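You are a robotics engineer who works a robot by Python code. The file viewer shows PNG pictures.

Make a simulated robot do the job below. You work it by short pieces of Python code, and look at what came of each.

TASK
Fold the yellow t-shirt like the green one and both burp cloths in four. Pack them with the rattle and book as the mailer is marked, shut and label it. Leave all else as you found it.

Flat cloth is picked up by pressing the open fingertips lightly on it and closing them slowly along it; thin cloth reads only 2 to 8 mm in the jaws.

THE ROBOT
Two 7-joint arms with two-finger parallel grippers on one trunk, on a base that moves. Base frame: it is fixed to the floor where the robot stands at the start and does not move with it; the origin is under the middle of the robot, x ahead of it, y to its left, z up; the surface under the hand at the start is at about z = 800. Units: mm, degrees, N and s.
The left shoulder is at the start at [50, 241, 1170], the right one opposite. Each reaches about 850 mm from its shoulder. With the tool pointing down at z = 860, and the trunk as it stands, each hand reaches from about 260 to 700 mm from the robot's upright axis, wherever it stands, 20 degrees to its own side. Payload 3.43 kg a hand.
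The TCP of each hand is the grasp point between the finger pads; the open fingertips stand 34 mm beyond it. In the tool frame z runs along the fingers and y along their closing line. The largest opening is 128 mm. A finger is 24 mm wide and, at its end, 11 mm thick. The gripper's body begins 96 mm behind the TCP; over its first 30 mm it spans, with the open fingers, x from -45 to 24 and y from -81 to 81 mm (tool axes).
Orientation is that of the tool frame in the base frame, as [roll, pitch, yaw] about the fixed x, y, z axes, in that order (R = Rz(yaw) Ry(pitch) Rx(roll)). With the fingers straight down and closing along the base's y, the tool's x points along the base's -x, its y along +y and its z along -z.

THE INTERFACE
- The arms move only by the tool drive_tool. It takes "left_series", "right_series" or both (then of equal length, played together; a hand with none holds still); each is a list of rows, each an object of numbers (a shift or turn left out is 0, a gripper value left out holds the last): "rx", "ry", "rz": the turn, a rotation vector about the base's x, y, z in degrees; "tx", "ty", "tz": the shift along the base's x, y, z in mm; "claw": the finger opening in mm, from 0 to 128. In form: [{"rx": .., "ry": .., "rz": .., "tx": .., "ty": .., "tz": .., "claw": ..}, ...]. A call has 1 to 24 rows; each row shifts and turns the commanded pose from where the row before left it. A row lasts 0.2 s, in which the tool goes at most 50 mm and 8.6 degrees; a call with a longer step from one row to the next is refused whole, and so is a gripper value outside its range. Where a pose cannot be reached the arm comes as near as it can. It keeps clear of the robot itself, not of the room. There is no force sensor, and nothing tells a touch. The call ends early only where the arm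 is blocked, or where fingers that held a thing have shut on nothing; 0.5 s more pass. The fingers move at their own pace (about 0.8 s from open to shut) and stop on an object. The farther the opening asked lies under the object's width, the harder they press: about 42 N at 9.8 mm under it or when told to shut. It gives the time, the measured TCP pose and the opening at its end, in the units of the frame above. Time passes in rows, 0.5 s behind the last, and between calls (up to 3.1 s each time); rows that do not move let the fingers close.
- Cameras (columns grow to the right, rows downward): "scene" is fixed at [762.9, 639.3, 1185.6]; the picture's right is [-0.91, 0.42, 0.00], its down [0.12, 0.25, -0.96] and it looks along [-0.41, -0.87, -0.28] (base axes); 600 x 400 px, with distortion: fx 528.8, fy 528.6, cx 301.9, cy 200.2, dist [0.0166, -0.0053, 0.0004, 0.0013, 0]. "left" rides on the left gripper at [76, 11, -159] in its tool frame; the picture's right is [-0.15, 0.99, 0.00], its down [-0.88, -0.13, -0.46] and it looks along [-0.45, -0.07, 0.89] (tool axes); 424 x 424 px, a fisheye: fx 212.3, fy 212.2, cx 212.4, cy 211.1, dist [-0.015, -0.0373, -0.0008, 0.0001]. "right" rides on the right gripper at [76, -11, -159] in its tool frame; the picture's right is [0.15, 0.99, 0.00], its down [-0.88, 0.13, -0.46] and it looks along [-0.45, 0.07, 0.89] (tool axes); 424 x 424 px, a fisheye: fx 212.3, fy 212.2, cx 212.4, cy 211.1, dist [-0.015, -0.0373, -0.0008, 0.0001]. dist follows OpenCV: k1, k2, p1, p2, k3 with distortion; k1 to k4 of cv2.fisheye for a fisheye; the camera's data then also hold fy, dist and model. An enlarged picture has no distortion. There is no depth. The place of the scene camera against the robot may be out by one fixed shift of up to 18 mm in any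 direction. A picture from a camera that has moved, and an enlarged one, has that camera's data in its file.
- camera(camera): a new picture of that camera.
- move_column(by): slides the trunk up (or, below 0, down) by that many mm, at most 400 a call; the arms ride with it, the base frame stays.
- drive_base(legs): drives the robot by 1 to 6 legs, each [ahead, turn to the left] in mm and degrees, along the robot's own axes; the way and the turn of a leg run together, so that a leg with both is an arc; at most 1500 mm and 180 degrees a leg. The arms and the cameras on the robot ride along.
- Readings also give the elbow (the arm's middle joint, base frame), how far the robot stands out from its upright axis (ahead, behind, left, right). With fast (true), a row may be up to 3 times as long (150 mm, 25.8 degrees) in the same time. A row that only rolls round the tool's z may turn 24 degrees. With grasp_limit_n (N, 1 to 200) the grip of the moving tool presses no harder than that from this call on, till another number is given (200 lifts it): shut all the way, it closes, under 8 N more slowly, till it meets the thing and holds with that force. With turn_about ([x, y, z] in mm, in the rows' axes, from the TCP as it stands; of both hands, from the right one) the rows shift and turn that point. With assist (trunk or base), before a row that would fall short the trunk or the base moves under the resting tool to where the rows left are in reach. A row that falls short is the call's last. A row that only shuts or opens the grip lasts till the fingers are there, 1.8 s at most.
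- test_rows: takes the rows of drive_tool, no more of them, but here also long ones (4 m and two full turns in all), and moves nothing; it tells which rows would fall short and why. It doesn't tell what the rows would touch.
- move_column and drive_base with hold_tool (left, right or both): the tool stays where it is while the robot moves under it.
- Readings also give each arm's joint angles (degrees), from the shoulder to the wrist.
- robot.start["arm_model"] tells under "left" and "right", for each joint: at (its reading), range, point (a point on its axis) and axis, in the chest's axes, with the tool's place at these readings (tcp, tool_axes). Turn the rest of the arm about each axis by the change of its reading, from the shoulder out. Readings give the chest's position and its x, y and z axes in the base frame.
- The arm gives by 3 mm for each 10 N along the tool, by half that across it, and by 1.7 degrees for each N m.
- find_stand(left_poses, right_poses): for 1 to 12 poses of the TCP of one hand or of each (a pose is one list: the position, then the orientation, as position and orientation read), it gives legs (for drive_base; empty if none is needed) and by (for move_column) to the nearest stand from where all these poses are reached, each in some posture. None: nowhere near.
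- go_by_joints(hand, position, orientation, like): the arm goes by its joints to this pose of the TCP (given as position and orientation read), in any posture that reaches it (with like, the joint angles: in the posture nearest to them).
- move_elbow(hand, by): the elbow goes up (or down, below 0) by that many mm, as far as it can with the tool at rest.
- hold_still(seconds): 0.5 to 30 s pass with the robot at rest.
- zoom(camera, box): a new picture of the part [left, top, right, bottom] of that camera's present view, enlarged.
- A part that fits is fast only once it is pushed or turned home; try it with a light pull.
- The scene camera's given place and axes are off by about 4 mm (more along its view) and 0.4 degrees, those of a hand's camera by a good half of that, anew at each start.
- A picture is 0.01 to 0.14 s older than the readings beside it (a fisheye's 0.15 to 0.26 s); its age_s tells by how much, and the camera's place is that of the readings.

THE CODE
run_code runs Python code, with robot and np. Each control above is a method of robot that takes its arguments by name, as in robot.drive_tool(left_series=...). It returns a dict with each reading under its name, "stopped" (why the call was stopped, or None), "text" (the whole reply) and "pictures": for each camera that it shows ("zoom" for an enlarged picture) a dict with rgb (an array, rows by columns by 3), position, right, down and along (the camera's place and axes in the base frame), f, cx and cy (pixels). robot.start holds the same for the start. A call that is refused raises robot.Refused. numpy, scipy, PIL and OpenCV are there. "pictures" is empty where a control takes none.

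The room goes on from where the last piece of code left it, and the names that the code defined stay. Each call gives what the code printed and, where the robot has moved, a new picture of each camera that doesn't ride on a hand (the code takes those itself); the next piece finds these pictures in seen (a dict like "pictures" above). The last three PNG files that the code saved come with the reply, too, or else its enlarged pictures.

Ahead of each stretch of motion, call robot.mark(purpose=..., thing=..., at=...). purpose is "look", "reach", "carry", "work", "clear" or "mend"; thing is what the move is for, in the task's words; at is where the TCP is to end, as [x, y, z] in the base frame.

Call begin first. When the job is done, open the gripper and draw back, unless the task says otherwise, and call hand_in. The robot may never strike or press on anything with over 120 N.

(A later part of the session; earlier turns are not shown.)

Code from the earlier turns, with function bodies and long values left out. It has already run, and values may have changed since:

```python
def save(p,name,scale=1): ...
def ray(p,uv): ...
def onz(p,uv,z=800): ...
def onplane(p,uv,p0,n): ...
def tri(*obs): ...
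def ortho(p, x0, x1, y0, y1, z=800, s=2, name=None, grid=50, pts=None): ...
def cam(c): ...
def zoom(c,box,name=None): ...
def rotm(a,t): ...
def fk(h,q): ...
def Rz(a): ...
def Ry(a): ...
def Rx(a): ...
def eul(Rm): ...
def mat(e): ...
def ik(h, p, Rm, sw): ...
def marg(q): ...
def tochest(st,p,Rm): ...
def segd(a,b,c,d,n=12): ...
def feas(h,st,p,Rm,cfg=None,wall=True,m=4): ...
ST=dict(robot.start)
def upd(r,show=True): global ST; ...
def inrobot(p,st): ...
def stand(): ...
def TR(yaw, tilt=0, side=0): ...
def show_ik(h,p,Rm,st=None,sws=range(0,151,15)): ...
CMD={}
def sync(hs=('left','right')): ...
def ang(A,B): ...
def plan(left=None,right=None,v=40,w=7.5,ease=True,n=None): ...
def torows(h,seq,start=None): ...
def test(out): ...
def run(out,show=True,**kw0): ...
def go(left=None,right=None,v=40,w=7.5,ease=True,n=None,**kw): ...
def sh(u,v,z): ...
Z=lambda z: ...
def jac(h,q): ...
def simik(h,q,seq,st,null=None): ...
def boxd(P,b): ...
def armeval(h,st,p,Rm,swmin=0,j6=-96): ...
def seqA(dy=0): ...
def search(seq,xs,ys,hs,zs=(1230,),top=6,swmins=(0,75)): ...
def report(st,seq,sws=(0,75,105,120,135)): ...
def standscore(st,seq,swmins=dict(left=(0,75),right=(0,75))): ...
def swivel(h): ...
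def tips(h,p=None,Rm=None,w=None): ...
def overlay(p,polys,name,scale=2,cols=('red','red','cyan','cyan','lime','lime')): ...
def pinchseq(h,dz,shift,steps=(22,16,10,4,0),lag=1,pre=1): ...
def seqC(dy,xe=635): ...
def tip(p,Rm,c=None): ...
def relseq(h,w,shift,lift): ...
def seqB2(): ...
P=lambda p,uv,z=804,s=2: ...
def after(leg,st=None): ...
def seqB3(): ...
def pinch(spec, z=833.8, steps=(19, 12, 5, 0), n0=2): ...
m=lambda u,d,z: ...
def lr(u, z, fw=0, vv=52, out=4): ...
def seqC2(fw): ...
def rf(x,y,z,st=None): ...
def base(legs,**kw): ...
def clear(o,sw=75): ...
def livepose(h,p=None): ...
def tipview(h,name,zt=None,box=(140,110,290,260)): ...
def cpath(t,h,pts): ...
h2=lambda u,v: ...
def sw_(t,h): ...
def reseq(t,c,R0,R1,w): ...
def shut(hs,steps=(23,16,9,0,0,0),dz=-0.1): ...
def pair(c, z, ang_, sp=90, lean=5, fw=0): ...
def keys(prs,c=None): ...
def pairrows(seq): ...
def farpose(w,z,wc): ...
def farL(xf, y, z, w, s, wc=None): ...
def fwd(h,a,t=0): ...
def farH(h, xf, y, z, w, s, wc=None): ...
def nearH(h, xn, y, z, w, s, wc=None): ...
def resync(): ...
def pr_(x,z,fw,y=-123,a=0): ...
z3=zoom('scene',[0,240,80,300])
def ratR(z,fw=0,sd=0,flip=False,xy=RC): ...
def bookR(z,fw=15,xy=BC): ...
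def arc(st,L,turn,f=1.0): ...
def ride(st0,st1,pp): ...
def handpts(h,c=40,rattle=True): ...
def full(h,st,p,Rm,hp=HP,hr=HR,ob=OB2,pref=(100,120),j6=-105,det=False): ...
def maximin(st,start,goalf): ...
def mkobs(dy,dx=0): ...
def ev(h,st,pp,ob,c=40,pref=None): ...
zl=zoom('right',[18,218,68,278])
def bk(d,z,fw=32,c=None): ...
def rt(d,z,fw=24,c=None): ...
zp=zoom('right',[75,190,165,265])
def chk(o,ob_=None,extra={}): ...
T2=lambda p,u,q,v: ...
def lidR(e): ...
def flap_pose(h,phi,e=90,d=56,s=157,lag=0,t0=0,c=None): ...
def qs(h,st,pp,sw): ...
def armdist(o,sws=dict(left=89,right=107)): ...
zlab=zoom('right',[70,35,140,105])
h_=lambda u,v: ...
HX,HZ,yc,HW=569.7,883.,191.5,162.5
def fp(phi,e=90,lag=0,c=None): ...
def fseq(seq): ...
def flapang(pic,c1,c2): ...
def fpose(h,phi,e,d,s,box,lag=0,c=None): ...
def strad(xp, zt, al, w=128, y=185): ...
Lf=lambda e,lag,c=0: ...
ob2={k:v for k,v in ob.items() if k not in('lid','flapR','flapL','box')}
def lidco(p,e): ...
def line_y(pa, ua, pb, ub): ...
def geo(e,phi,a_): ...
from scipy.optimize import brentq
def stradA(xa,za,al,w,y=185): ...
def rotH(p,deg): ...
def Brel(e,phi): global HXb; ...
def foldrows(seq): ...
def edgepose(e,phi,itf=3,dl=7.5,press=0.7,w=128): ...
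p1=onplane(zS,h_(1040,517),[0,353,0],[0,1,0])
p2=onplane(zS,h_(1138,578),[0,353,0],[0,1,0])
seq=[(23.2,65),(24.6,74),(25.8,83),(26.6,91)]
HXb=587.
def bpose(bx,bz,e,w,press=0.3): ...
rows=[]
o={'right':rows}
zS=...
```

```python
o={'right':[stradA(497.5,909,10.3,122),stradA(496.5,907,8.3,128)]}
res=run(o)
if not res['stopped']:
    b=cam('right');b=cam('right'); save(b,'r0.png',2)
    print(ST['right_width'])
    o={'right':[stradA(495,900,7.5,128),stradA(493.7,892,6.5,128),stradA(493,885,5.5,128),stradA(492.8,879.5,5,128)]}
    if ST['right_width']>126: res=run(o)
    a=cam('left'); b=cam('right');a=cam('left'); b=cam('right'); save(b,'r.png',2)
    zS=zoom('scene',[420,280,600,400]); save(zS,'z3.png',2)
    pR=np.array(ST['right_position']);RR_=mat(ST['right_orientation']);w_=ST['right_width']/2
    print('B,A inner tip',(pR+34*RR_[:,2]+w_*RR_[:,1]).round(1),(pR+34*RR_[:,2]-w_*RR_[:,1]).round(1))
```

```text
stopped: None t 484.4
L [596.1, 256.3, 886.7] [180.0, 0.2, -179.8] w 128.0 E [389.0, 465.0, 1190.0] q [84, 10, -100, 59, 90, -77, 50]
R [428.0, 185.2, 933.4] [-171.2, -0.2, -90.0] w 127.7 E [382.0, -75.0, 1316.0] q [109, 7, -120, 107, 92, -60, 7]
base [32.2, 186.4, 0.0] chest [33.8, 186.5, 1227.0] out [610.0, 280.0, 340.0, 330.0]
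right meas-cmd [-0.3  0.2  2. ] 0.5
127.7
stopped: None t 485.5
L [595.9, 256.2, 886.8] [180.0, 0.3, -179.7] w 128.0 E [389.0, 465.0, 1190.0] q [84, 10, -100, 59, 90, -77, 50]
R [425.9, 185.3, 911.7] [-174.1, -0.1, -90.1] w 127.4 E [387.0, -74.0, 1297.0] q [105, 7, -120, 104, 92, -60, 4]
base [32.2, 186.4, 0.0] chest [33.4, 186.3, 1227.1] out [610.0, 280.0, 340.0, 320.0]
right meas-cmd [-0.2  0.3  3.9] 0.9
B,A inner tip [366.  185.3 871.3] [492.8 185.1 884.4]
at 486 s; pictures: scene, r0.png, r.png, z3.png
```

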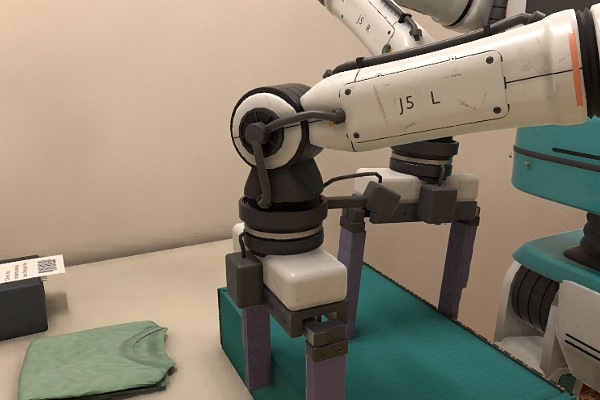

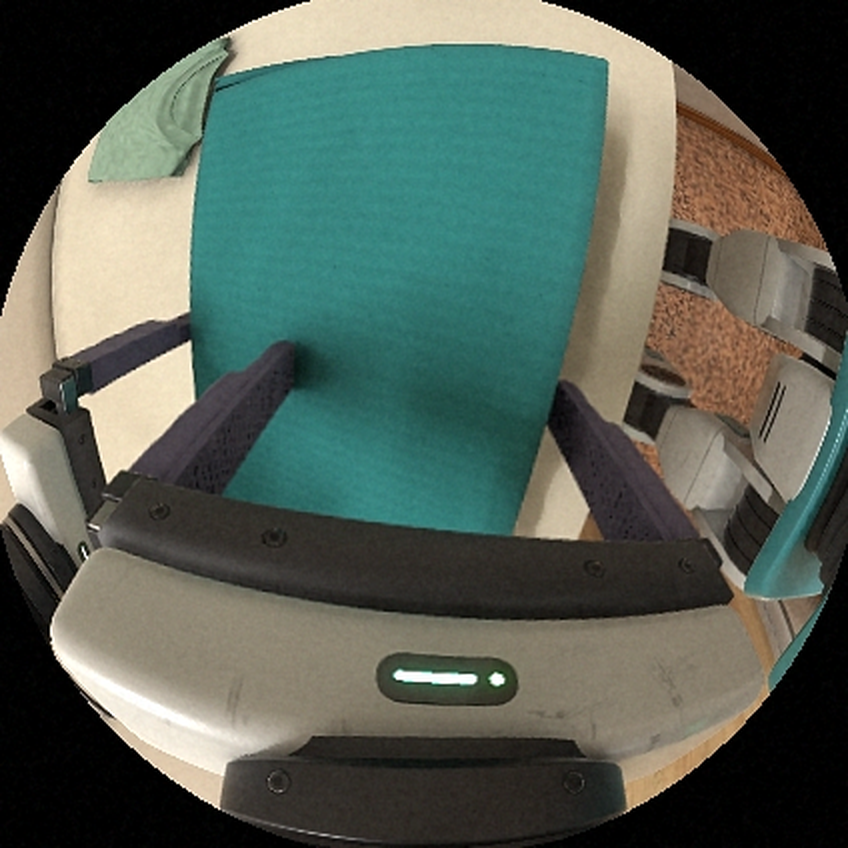

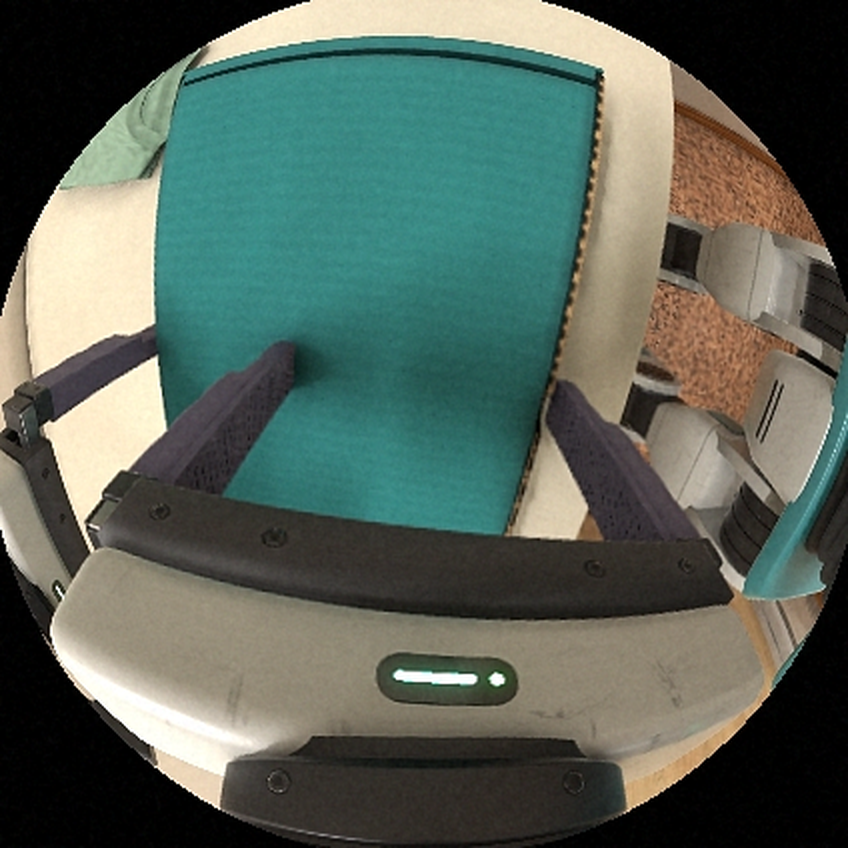

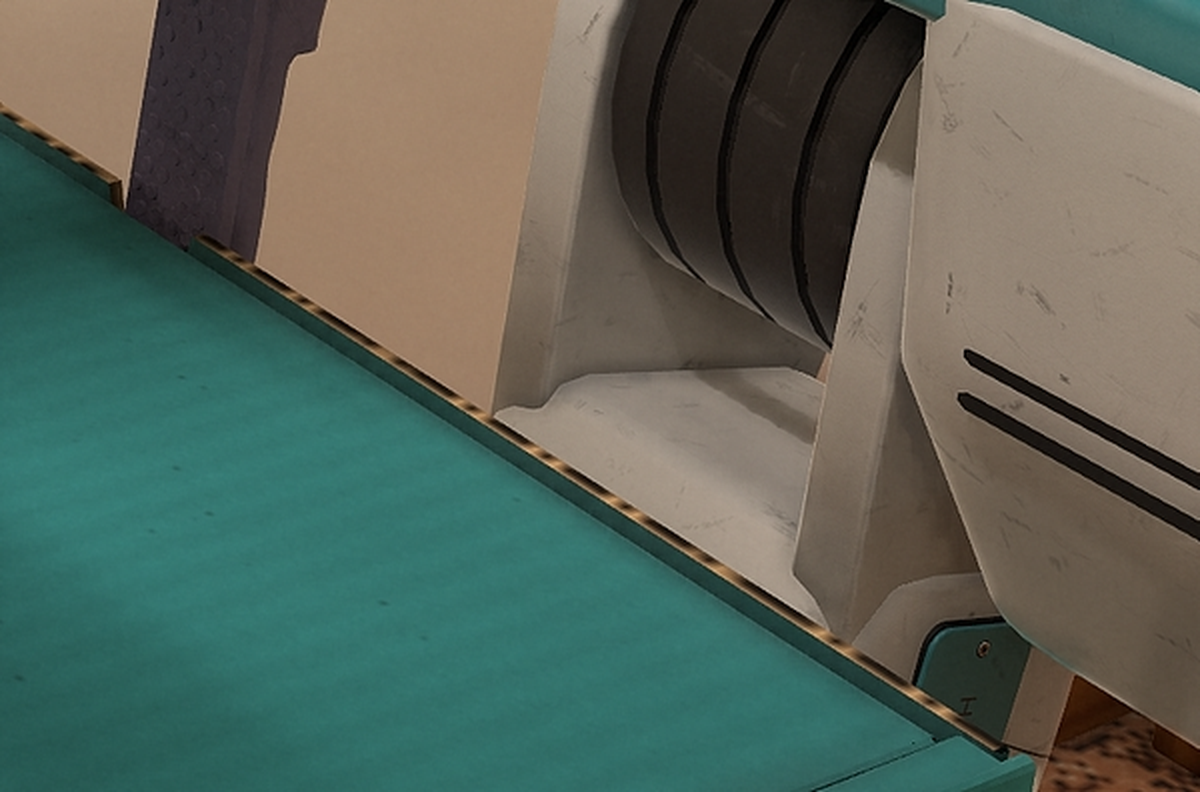

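```python
cor={'near R':(785,516),'near L':(797,667),'far L':(626,643),'far R':(592,485)}
print('near R tri',tri((zlab,h_(785,516)),(zl,(263,124))),tri((zlab,h_(785,516)),(zp,h_(671,481))),tri((zlab,h_(785,516)),(z3,(423,97))))
print('far R tri',tri((zlab,h_(592,485)),(zl,(187,182))),tri((zlab,h_(592,485)),(zp,h_(232,477))))
print('near L tri',tri((zlab,h_(797,667)),(z3,(443,213))))
for k,uv in cor.items(): print(k,onz(zlab,h_(*uv),870).round(1))
print('bar',[onz(zlab,h_(*uv),869).round(1) for uv in [(729,481),(743,483),(753,682),(766,683)]])
print('printer top',[onz(zlab,h_(*uv),869).round(1) for uv in [(724,461),(540,430),(597,675),(755,694)]],'bottom',onz(zlab,h_(798,711),800).round(1))
zS=zoom('scene',[0,235,90,345]); save(zS,'z3.png',2)
```

```text
near R tri (array([ 767. , -231.2,  875.3]), array([1.1, 1.1])) (array([ 764.2, -230.1,  879.9]), array([1.2, 1.2])) (array([ 774.5, -236.1,  866. ]), array([3.1, 3.1]))
far R tri (array([ 883.1, -227.6,  875.3]), array([0.9, 0.9])) (array([ 878.7, -226.2,  880.9]), array([0.8, 0.8]))
near L tri (array([ 772.3, -157.1,  867. ]), array([3.1, 3.1]))
near R [ 769.5 -234.   870. ]
near L [ 767.7 -156.   870. ]
far L [ 884.3 -151.8  870. ]
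far R [ 887.  -230.2  870. ]
bar [array([ 803. , -245.2,  869. ]), array([ 794.5, -245.6,  869. ]), array([ 800. , -142.5,  869. ]), array([ 790.9, -143.3,  869. ])]
printer top [array([ 804.8, -253.7,  869. ]), array([ 912.5, -250.4,  869. ]), array([ 909.7, -129.9,  869. ]), array([ 799.4, -135.4,  869. ])] bottom [ 799.1 -133.7  800. ]
at 486 s; pictures: z3.png
```

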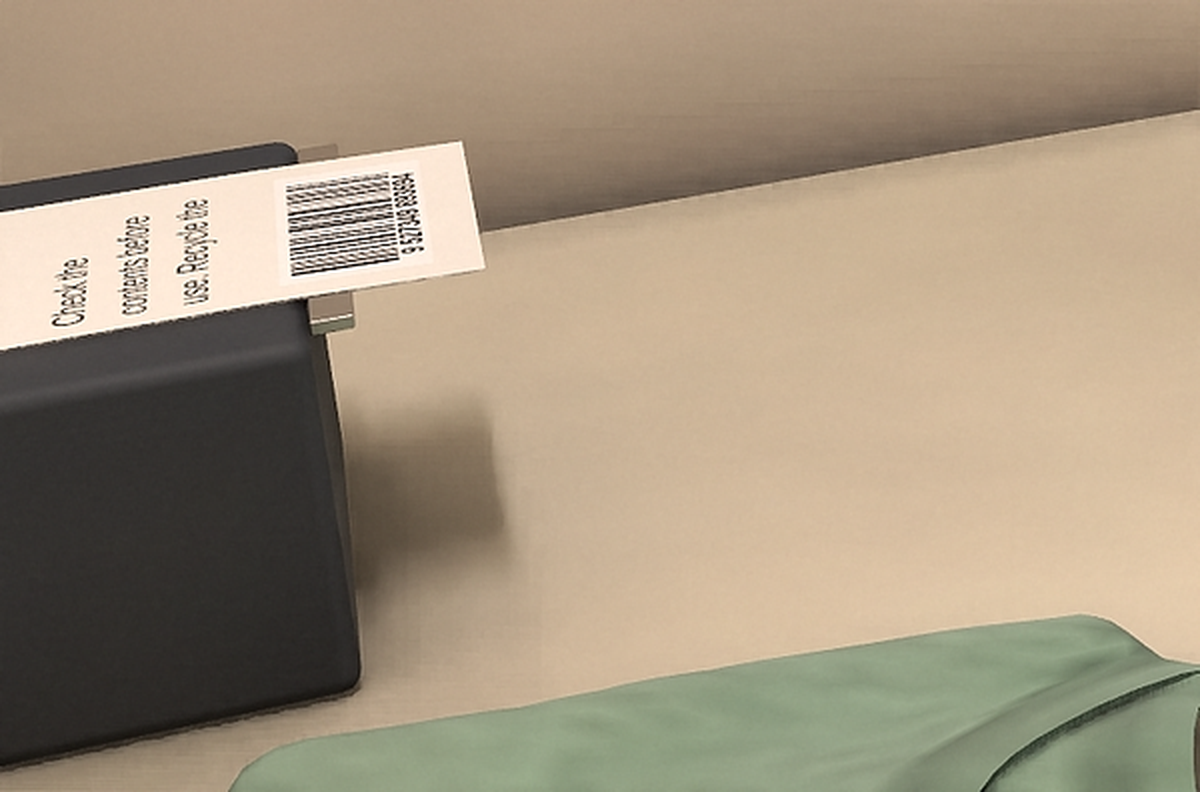

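```python
ob3=dict(ob2); ob3['box']=([370,14,800],[588,368,886]); ob3['printer']=([790,-256,800],[915,-128,875]); ob3['table']=([290,-390,0],[900,805,800]); ob3['green']=([660,-60,800],[835,100,822])
def lab(x,y,z,a=84,yaw=0,c=None): return tip((x,y,z),Rz(yaw)@fwd('right',a),c)
Rk=[tip((430,182,905),fwd('right',7),120),tip((505,50,950),Rz(-5)@fwd('right',27),70),tip((640,-110,930),Rz(-8)@fwd('right',56),30),lab(712,-188,893,77,0,26),lab(738,-194,876,84,2,26)]
Lk=[tip((603,258,868),TR(0),120),tip((595,275,925),TR(-12),95),tip((540,295,945),TR(-48),60),tip((495,300,945),TR(-78),48),tip((480,300,945),TR(-90),45)]
o=plan(left=Lk,right=Rk,v=[25,44,44,44,30],w=8); chk(o,ob3); armdist(o); print(len(o['left']),test(o))
print([qs('right',stand(),r_,105) for r_ in o['right'][::3]])
```

```text
left [(-2, 'box', 1), (4, 'box', 5), (1, 'box', 5), (12, 'box', 5), (26, 'box', 5), (36, 'box', 5), (42, 'box', 5), (47, 'box', 5), (51, 'box', 5), (54, 'box', 0), (56, 'box', 0), (56, 'box', 0), (56, 'box', 0), (56, 'box', 0), (56, 'box', 0), (56, 'box', 0), (56, 'box', 0), (56, 'box', 0)]
right [(1, 'box', 0), (10, 'box', 0), (19, 'box', 0), (29, 'box', 0), (37, 'box', 0), (41, 'box', 0), (39, 'box', 0), (41, 'box', 0), (50, 'rwall', 27), (39, 'rwall', 27), (32, 'rwall', 27), (26, 'rwall', 27), (21, 'rwall', 27), (21, 'rwall', 27), (25, 'rwall', 27), (35, 'rwall', 27), (27, 'table', 14), (17, 'table', 14)]
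between arms [50, 54, 75, 83, 109, 142, 163, 184, 212, 243, 264, 291, 326, 357, 385, 408, 428, 437]
18 rows: every row is in reach
18 True
[[95, 12, -109, 105, 84, -72, 4], [100, 23, -107, 117, 75, -77, 10], [101, 42, -113, 125, 54, -74, 7], [94, 55, -117, 119, 26, -64, 7], [76, 61, -109, 106, -5, -49, 15], [56, 57, -95, 83, -47, -37, 44]]
at 486 s; pictures: scene
```

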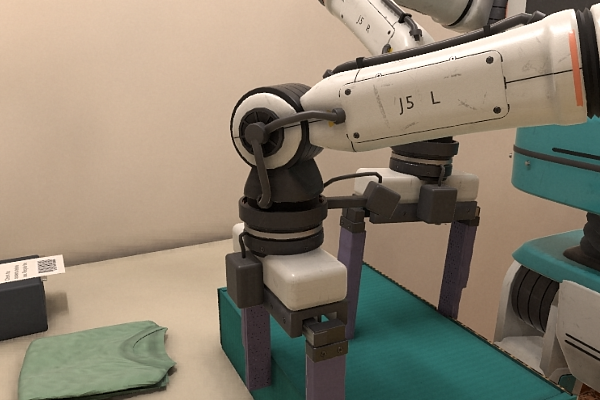

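```python
robot.mark(purpose="reach", thing="label", at=np.round(o['right'][-1][0]).tolist())
oA={h:o[h][:4] for h in o}; oB={h:o[h][4:] for h in o}
res=run(oA)
b=cam('right');b=cam('right'); save(b,'r.png',2)
zS=zoom('scene',[420,280,600,400]); save(zS,'z3.png',2)
```

```text
stopped: None t 487.0
L [600.0, 266.1, 934.8] [180.0, 0.3, 173.9] w 107.5 E [390.0, 477.0, 1218.0] q [89, 12, -100, 62, 94, -80, 43]
R [448.2, 128.8, 967.8] [-162.7, -0.2, -92.7] w 94.4 E [362.0, -122.0, 1352.0] q [116, 16, -123, 118, 84, -60, 14]
base [32.2, 186.3, 0.0] chest [33.8, 186.7, 1227.3] out [610.0, 280.0, 360.0, 380.0]
left meas-cmd [-0.6  0.5  0.7] 0.3
right meas-cmd [-0.8 -0.4  0.5] 0.2
at 487 s; pictures: scene, r.png, z3.png
```

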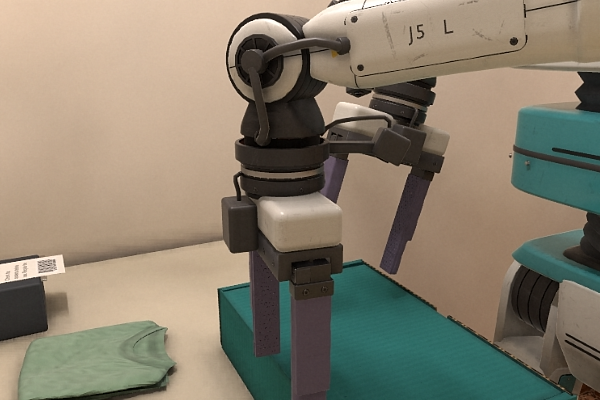

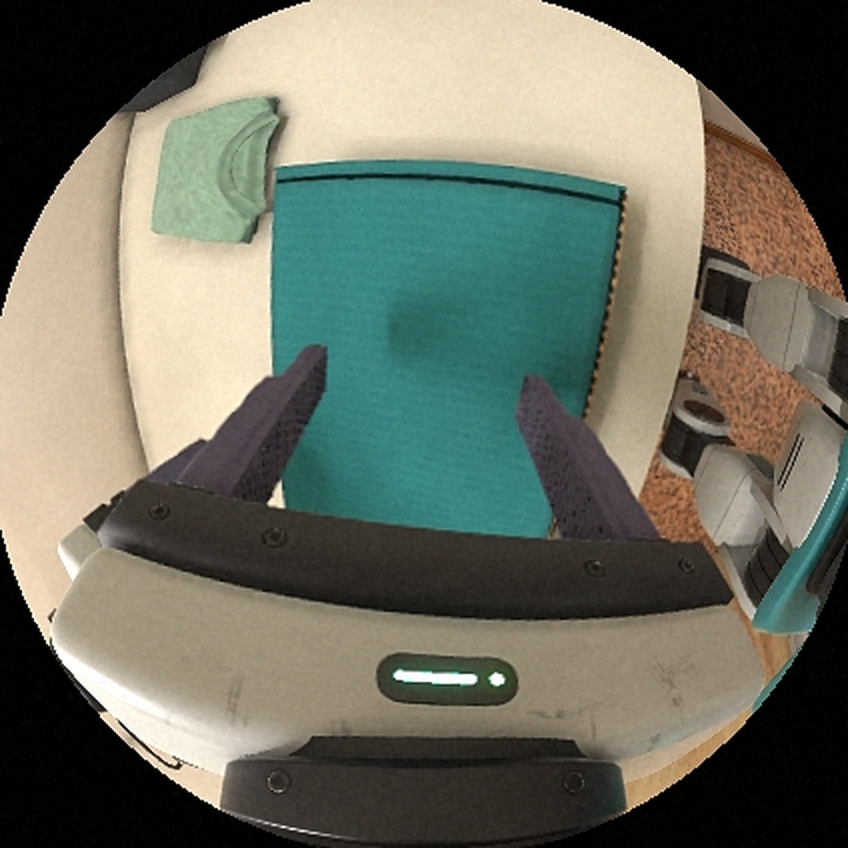

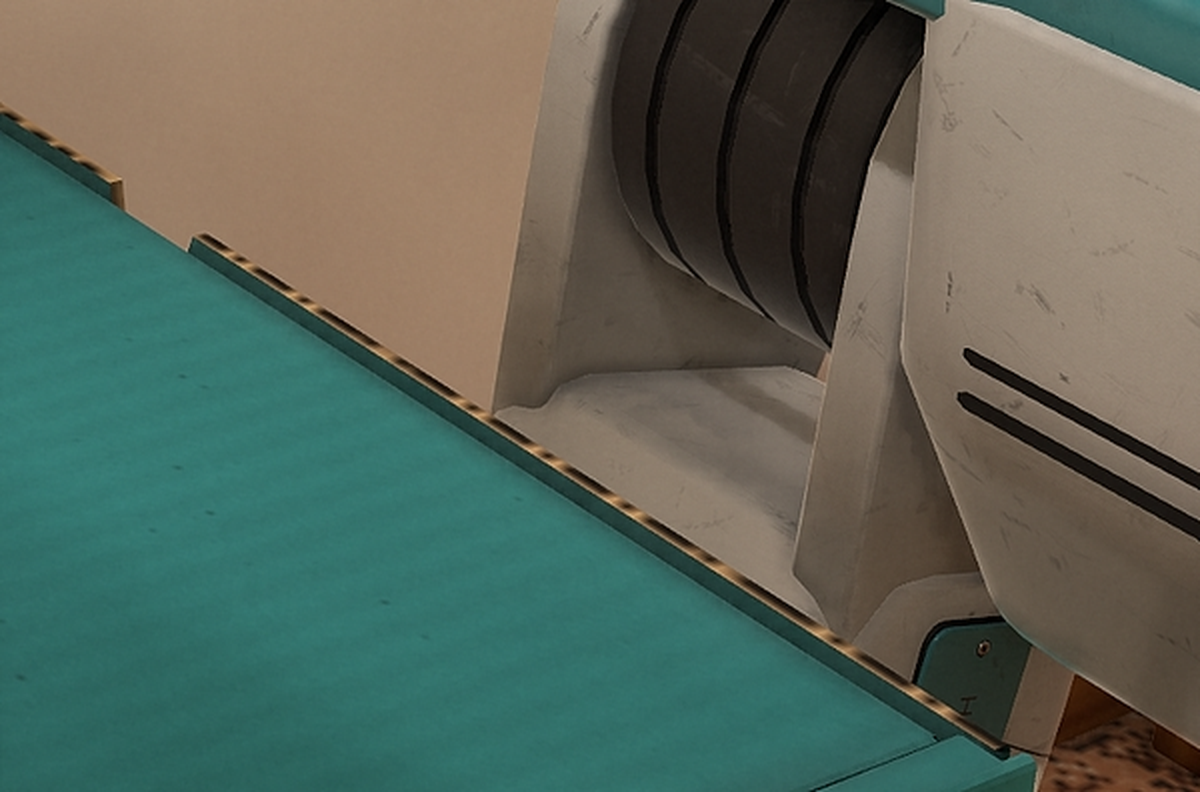

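```python
res=run(oB)
a=cam('left'); b=cam('right');a=cam('left'); b=cam('right'); save(a,'l.png',2); save(b,'r.png',2)
zS=zoom('scene',[0,220,150,320]); save(zS,'z3.png',2)
print(swivel('right'))
```

```text
stopped: None t 490.3
L [479.3, 299.9, 979.6] [179.9, 0.0, 90.1] w 44.5 E [356.9, 573.0, 1242.0] q [94, 31, -97, 102, 92, -85, -20]
R [703.6, -194.9, 879.9] [-95.9, 0.0, -88.0] w 25.6 E [280.0, -275.0, 1126.0] q [65, 49, -116, 70, -58, -47, 68]
base [32.2, 186.4, 0.0] chest [33.9, 186.6, 1226.6] out [700.0, 280.0, 450.0, 530.0]
left meas-cmd [-0.7 -0.1  0.6] 0.1
right meas-cmd [-0.6  0.3  0.3] 0.1
121
at 490 s; pictures: scene, l.png, r.png, z3.png
```

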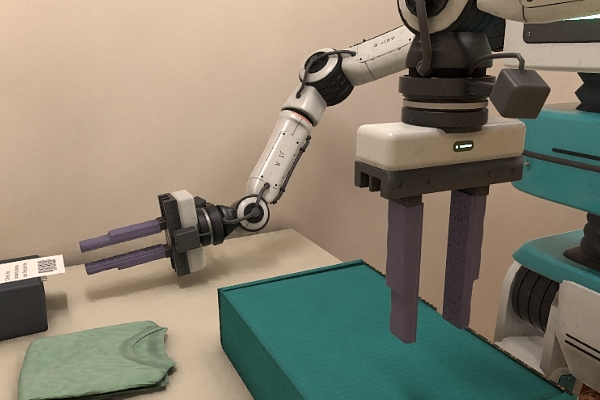

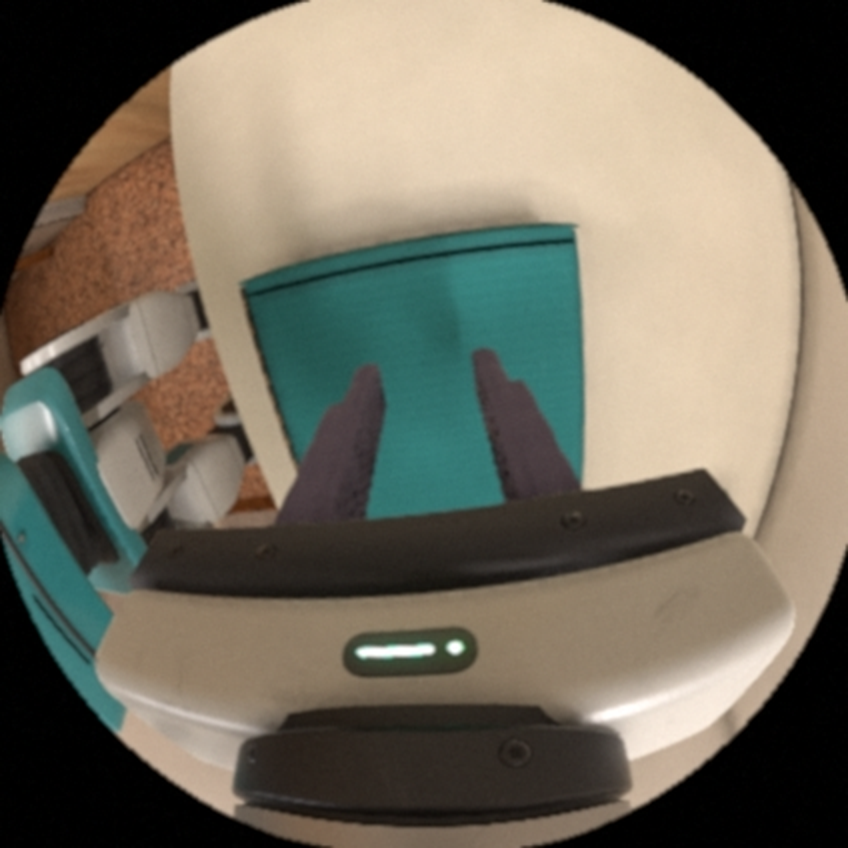

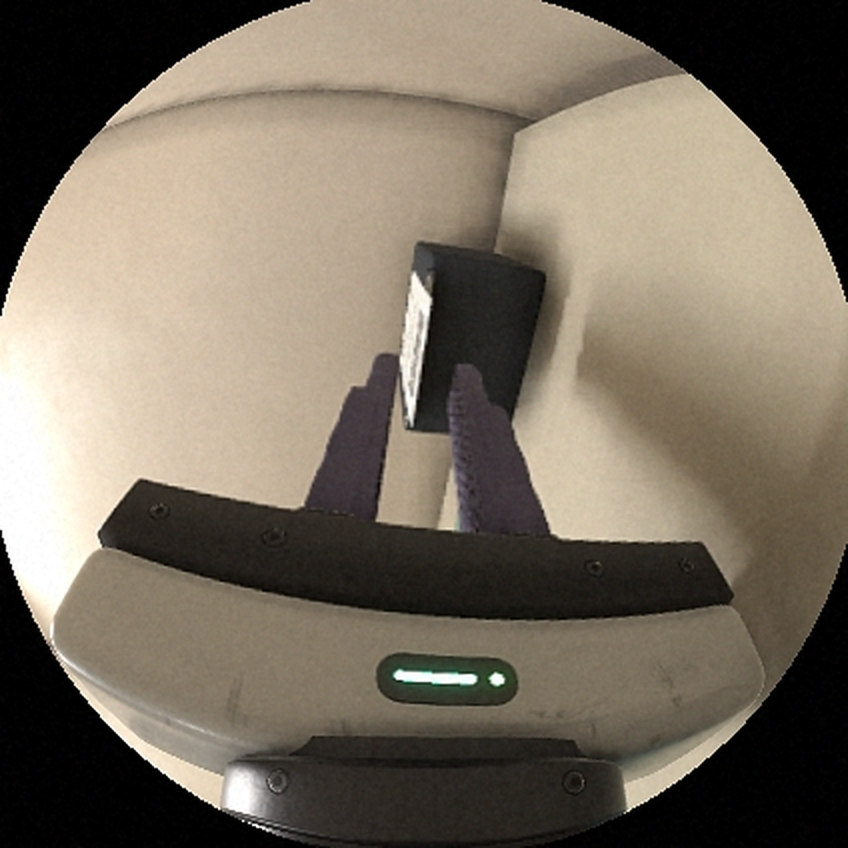

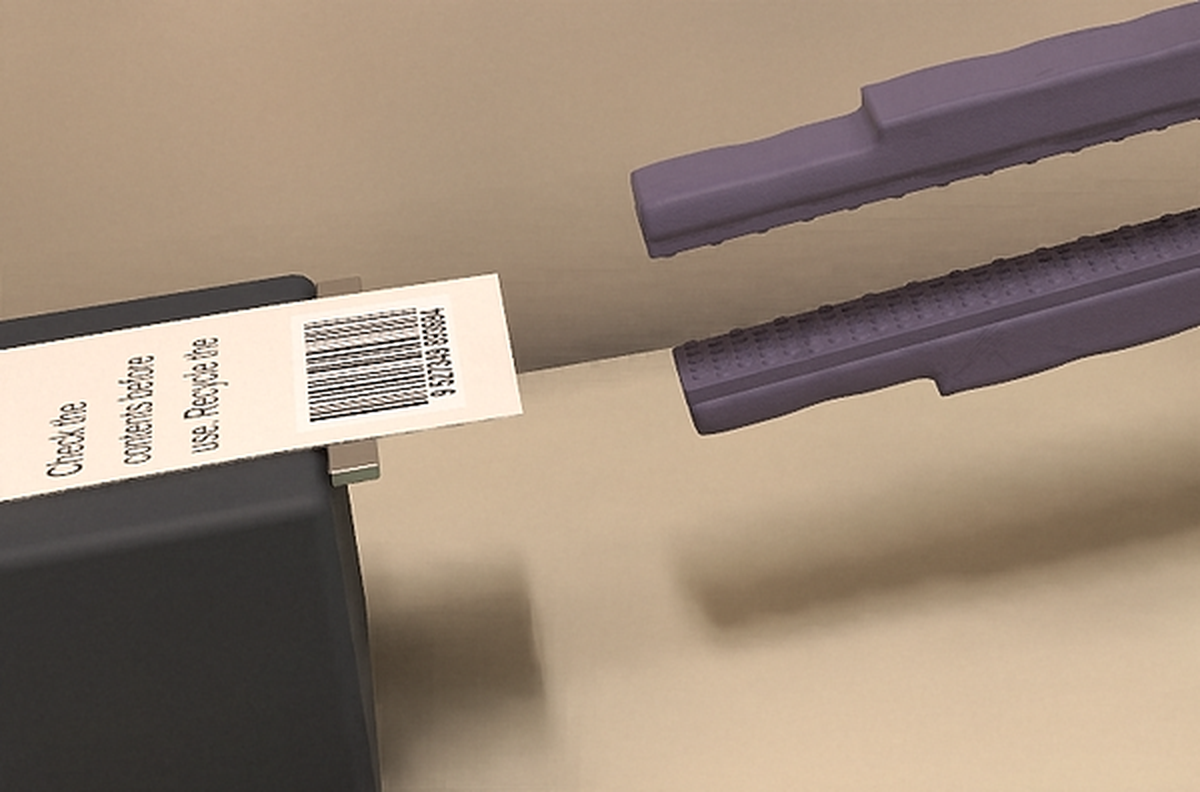

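```python
zR=zoom('right',[175,120,275,220]); save(zR,'z2.png',2)
pR=np.array(ST['right_position']);RR_=mat(ST['right_orientation']);w_=ST['right_width']/2
up=pR+34*RR_[:,2]-w_*RR_[:,1];lo=pR+34*RR_[:,2]+w_*RR_[:,1];print(up.round(1),lo.round(1),RR_[:,0].round(2))
print('scene: lower pad corners',onplane(zS,h_(674,349),[0,lo[1]-12,0],[0,1,0]).round(1),onplane(zS,h_(688,393),[0,lo[1]+12,0],[0,1,0]).round(1),'upper',onplane(zS,h_(652,257),[0,up[1]+12,0],[0,1,0]).round(1))
print('scene: label corners',onplane(zS,h_(498,274),[0,-233,0],[0,1,0]).round(1),onplane(zS,h_(523,412),[0,-155.5,0],[0,1,0]).round(1),'bar',onplane(zS,h_(378,463),[0,-143,0],[0,1,0]).round(1),onplane(zS,h_(379,478),[0,-143,0],[0,1,0]).round(1))
print('box',P(a,(243,283),883),P(a,(577,226),883))
```

```text
[ 738.7 -193.7  889.1] [ 736.1 -193.8  863.7] [ 0.03 -1.   -0.  ]
scene: lower pad corners [ 747.1 -205.8  857.8] [ 746.  -181.8  857.6] upper [ 749.4 -181.7  886.5]
scene: label corners [ 777.2 -233.   868.9] [ 774.9 -155.5  869.5] bar [ 799.3 -143.   869.1] [ 799.5 -143.   866.2]
box [372.1 361.6 883. ] [584.  365.7 883. ]
at 490 s; pictures: z2.png
```

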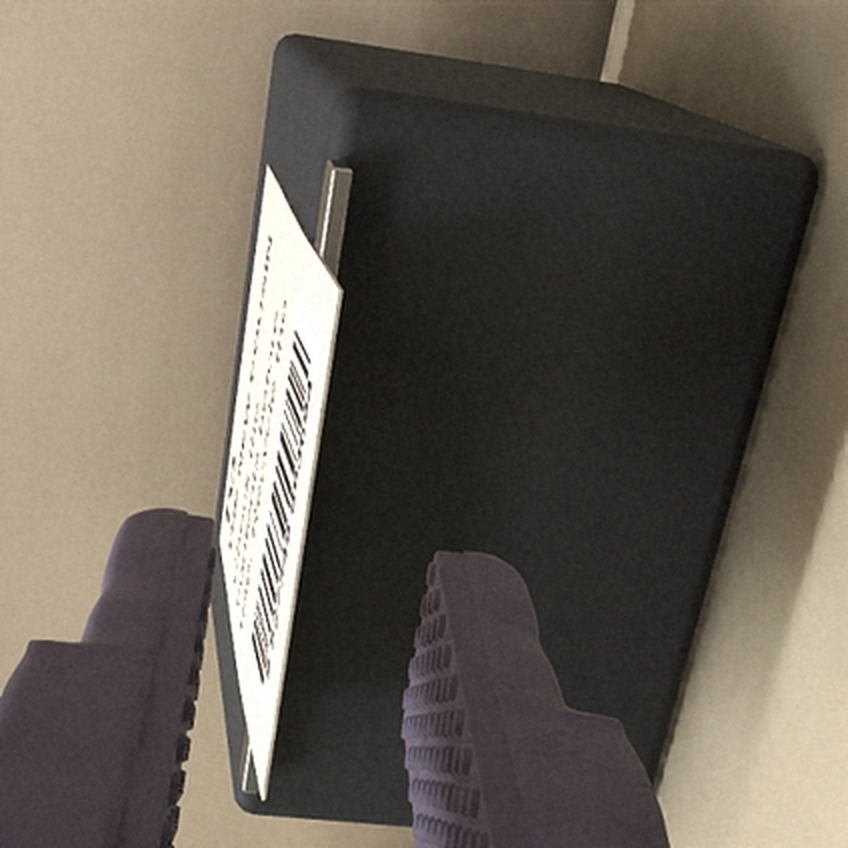

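```python
print('hand: corners',onplane(zR,h_(342,290),[766.5,0,0],[1,0,0]).round(1),onplane(zR,h_(264,799),[764.5,0,0],[1,0,0]).round(1))
print('hand: tips',onplane(zR,h_(213,518),[738.7,0,0],[1,0,0]).round(1),onplane(zR,h_(436,552),[736.1,0,0],[1,0,0]).round(1))
print('tri',tri((zR,h_(342,290)),(zlab,h_(785,516))),tri((zR,h_(264,799)),(zlab,h_(797,667))),'far R',tri((zR,h_(269,166)),(zlab,h_(592,485))))
print('bar',tri((zR,h_(352,170)),(zlab,h_(743,483))))
```

```text
hand: corners [ 766.5 -229.   875.2] [ 764.5 -151.7  875.1]
hand: tips [ 738.7 -205.8  890.8] [ 736.1 -205.5  863. ]
tri (array([ 766.3, -230.6,  875.8]), array([1.6, 1.6])) (array([ 764.1, -153.8,  875.8]), array([1.8, 1.8])) far R (array([ 882. , -226.8,  876.3]), array([1.5, 1.5]))
bar (array([ 791.7, -242.1,  873.4]), array([1.9, 1.9]))
at 490 s; pictures: none, as the robot has not moved
```

```python
o=plan(right=[lab(762,-192,874.5,85,1.8,24),lab(784,-191,873.6,85,1.8,16)],v=16)
if test(o):
    res=run(o)
    if not res['stopped']:
        res=run({'right':[(CMD['right'][0].copy(),CMD['right'][1].copy(),0)]},grasp_limit_n=20)
    b=cam('right');b=cam('right')
    zR=zoom('right',[165,110,285,230]); save(zR,'z2.png',2)
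    zS=zoom('scene',[0,220,150,320]); save(zS,'z3.png',2)
```

```text
4 rows: every row is in reach
stopped: None t 491.7
L [479.4, 299.7, 979.6] [179.9, 0.0, 90.2] w 44.5 E [356.9, 573.0, 1242.0] q [94, 31, -97, 102, 92, -85, -20]
R [749.2, -191.7, 877.1] [-94.8, 0.0, -88.4] w 15.7 E [304.0, -240.0, 1108.0] q [63, 40, -114, 55, -61, -43, 74]
base [32.2, 186.4, 0.0] chest [33.9, 186.6, 1226.6] out [750.0, 280.0, 450.0, 500.0]
right meas-cmd [-0.9  0.4  0.5] 0.3
stopped: None t 493.1
L [478.8, 300.0, 979.0] [179.9, 0.0, 90.2] w 44.5 E [357.0, 574.0, 1242.0] q [94, 31, -97, 102, 92, -85, -20]
R [749.2, -191.7, 879.7] [-94.3, 0.0, -88.5] w 0.3 E [304.0, -240.0, 1108.0] q [63, 40, -114, 55, -61, -43, 74]
base [32.2, 186.4, 0.0] chest [33.5, 186.8, 1226.7] out [750.0, 280.0, 450.0, 500.0]
right meas-cmd [-0.9  0.4  3.1] 0.8
at 493 s; pictures: scene, z2.png, z3.png
```

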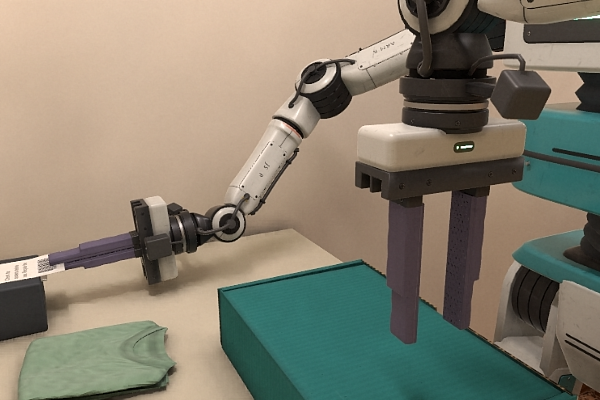

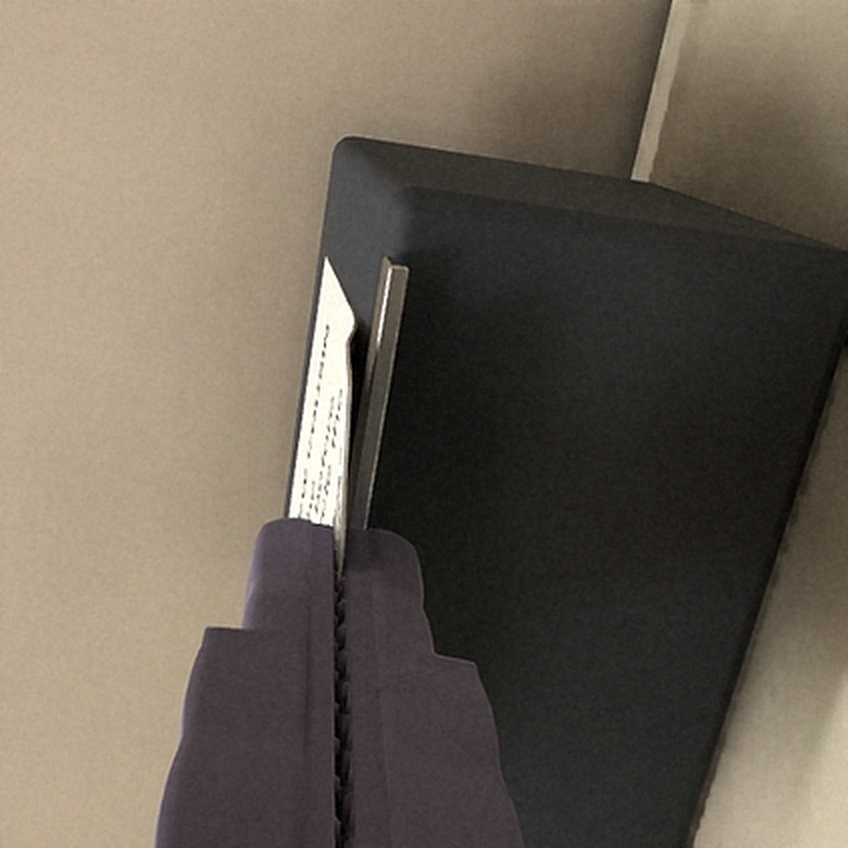

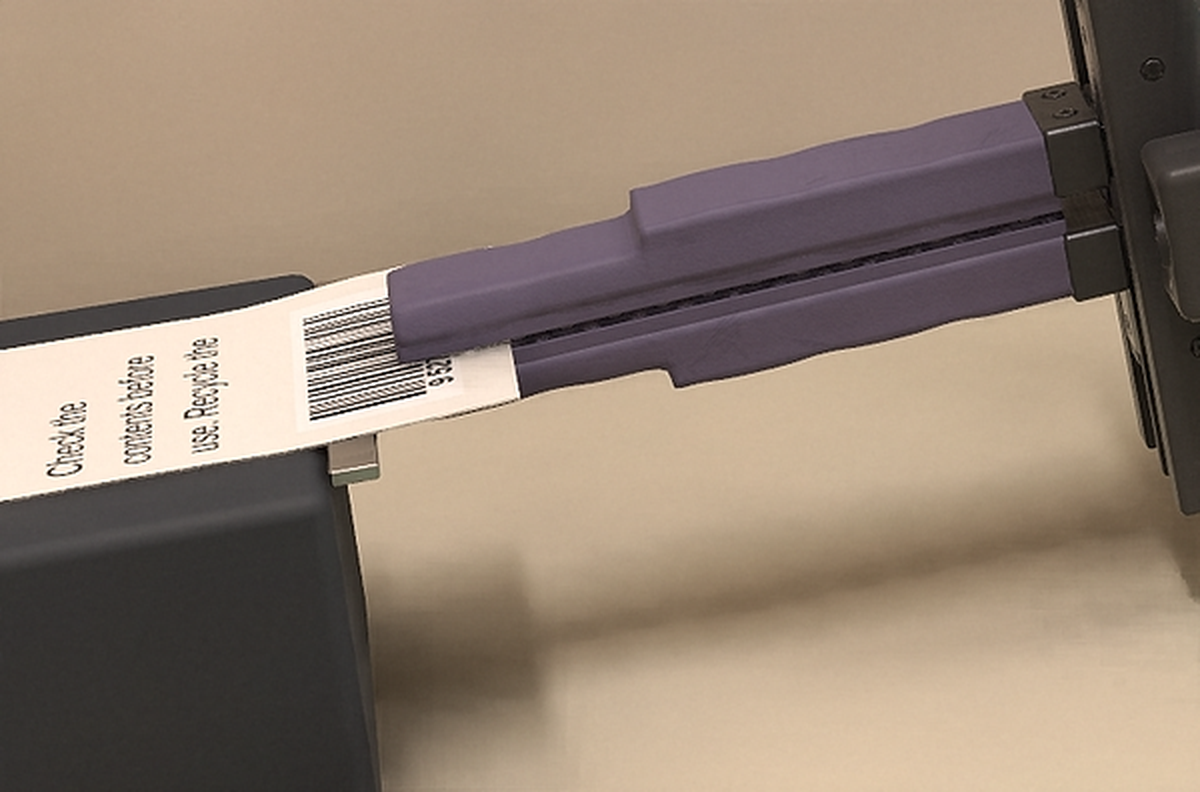

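```python
SCp=cam('scene')
o={'right':[lab(784,-191,880,80,1.8,0),lab(785,-191,887,75,1.8,0),lab(786,-191,894,71,1.8,0)]}
if test(o):
    robot.mark(purpose="work", thing="label", at=np.round(o['right'][-1][0]).tolist())
    res=run(o)
    b=cam('right');b=cam('right')
    zR=zoom('right',[165,110,285,230]); save(zR,'z2.png',2)
    zS=zoom('scene',[0,220,150,320]); save(zS,'z3.png',2)
```

```text
3 rows: every row is in reach
stopped: None t 494.2
L [479.1, 299.9, 978.9] [179.9, 0.0, 90.2] w 44.5 E [357.0, 574.0, 1242.0] q [94, 31, -97, 102, 92, -85, -20]
R [752.8, -192.2, 905.3] [-109.1, 0.1, -88.1] w 0.3 E [303.0, -268.0, 1168.0] q [77, 47, -119, 68, -37, -26, 53]
base [32.2, 186.4, 0.0] chest [34.0, 186.5, 1226.4] out [750.0, 280.0, 450.0, 520.0]
right meas-cmd [-1.1 -0.2  0.2] 0.2
at 494 s; pictures: scene, z2.png, z3.png
```

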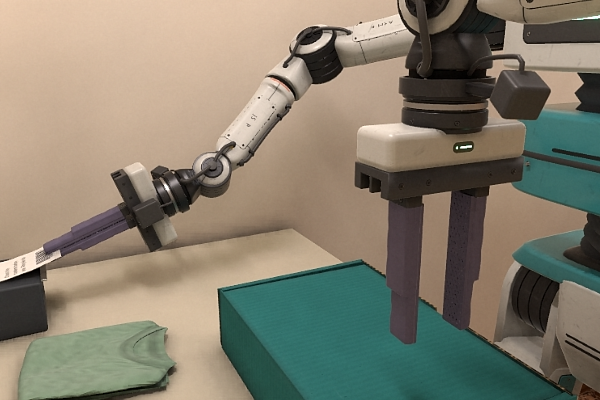

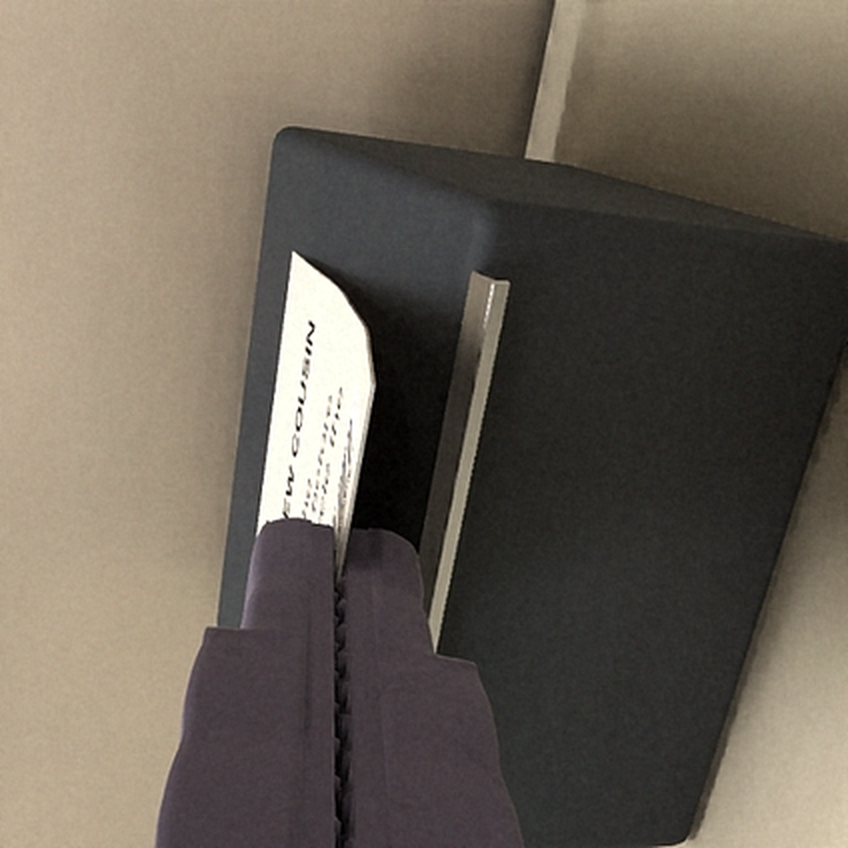

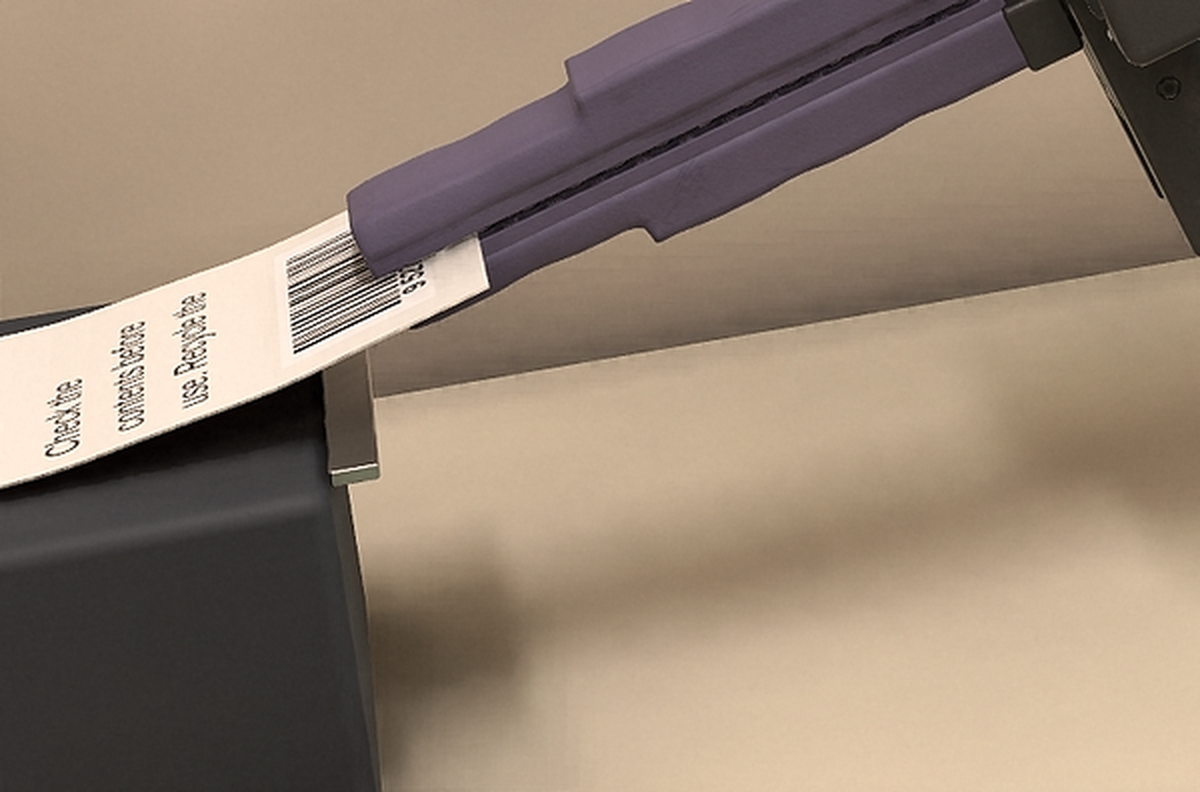

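```python
o={'right':[lab(787,-191,905,69,1.8,0),lab(786,-191,920,68,1.8,0),lab(780,-190,938,69,3,0),lab(772,-186,950,71,5,0)]}
if test(o):
    res=run(o)
    b=cam('right');b=cam('right'); save(b,'r.png',2)
    zR=zoom('right',[165,110,285,230]); save(zR,'z2.png',2)
    zS=zoom('scene',[0,180,180,330]); save(zS,'z3.png',2)
```

```text
4 rows: every row is in reach
stopped: None t 495.6
L [479.2, 300.1, 978.8] [179.9, 0.0, 90.2] w 44.5 E [357.0, 574.0, 1242.0] q [94, 31, -97, 102, 92, -85, -20]
R [739.5, -188.5, 961.8] [-109.1, -0.1, -84.9] w 0.3 E [281.0, -294.0, 1205.0] q [87, 54, -121, 79, -30, -23, 44]
base [32.2, 186.4, 0.0] chest [34.1, 186.7, 1226.4] out [740.0, 280.0, 450.0, 550.0]
right meas-cmd [-0.5  0.3  0.7] 0.2
at 496 s; pictures: scene, r.png, z2.png, z3.png
```

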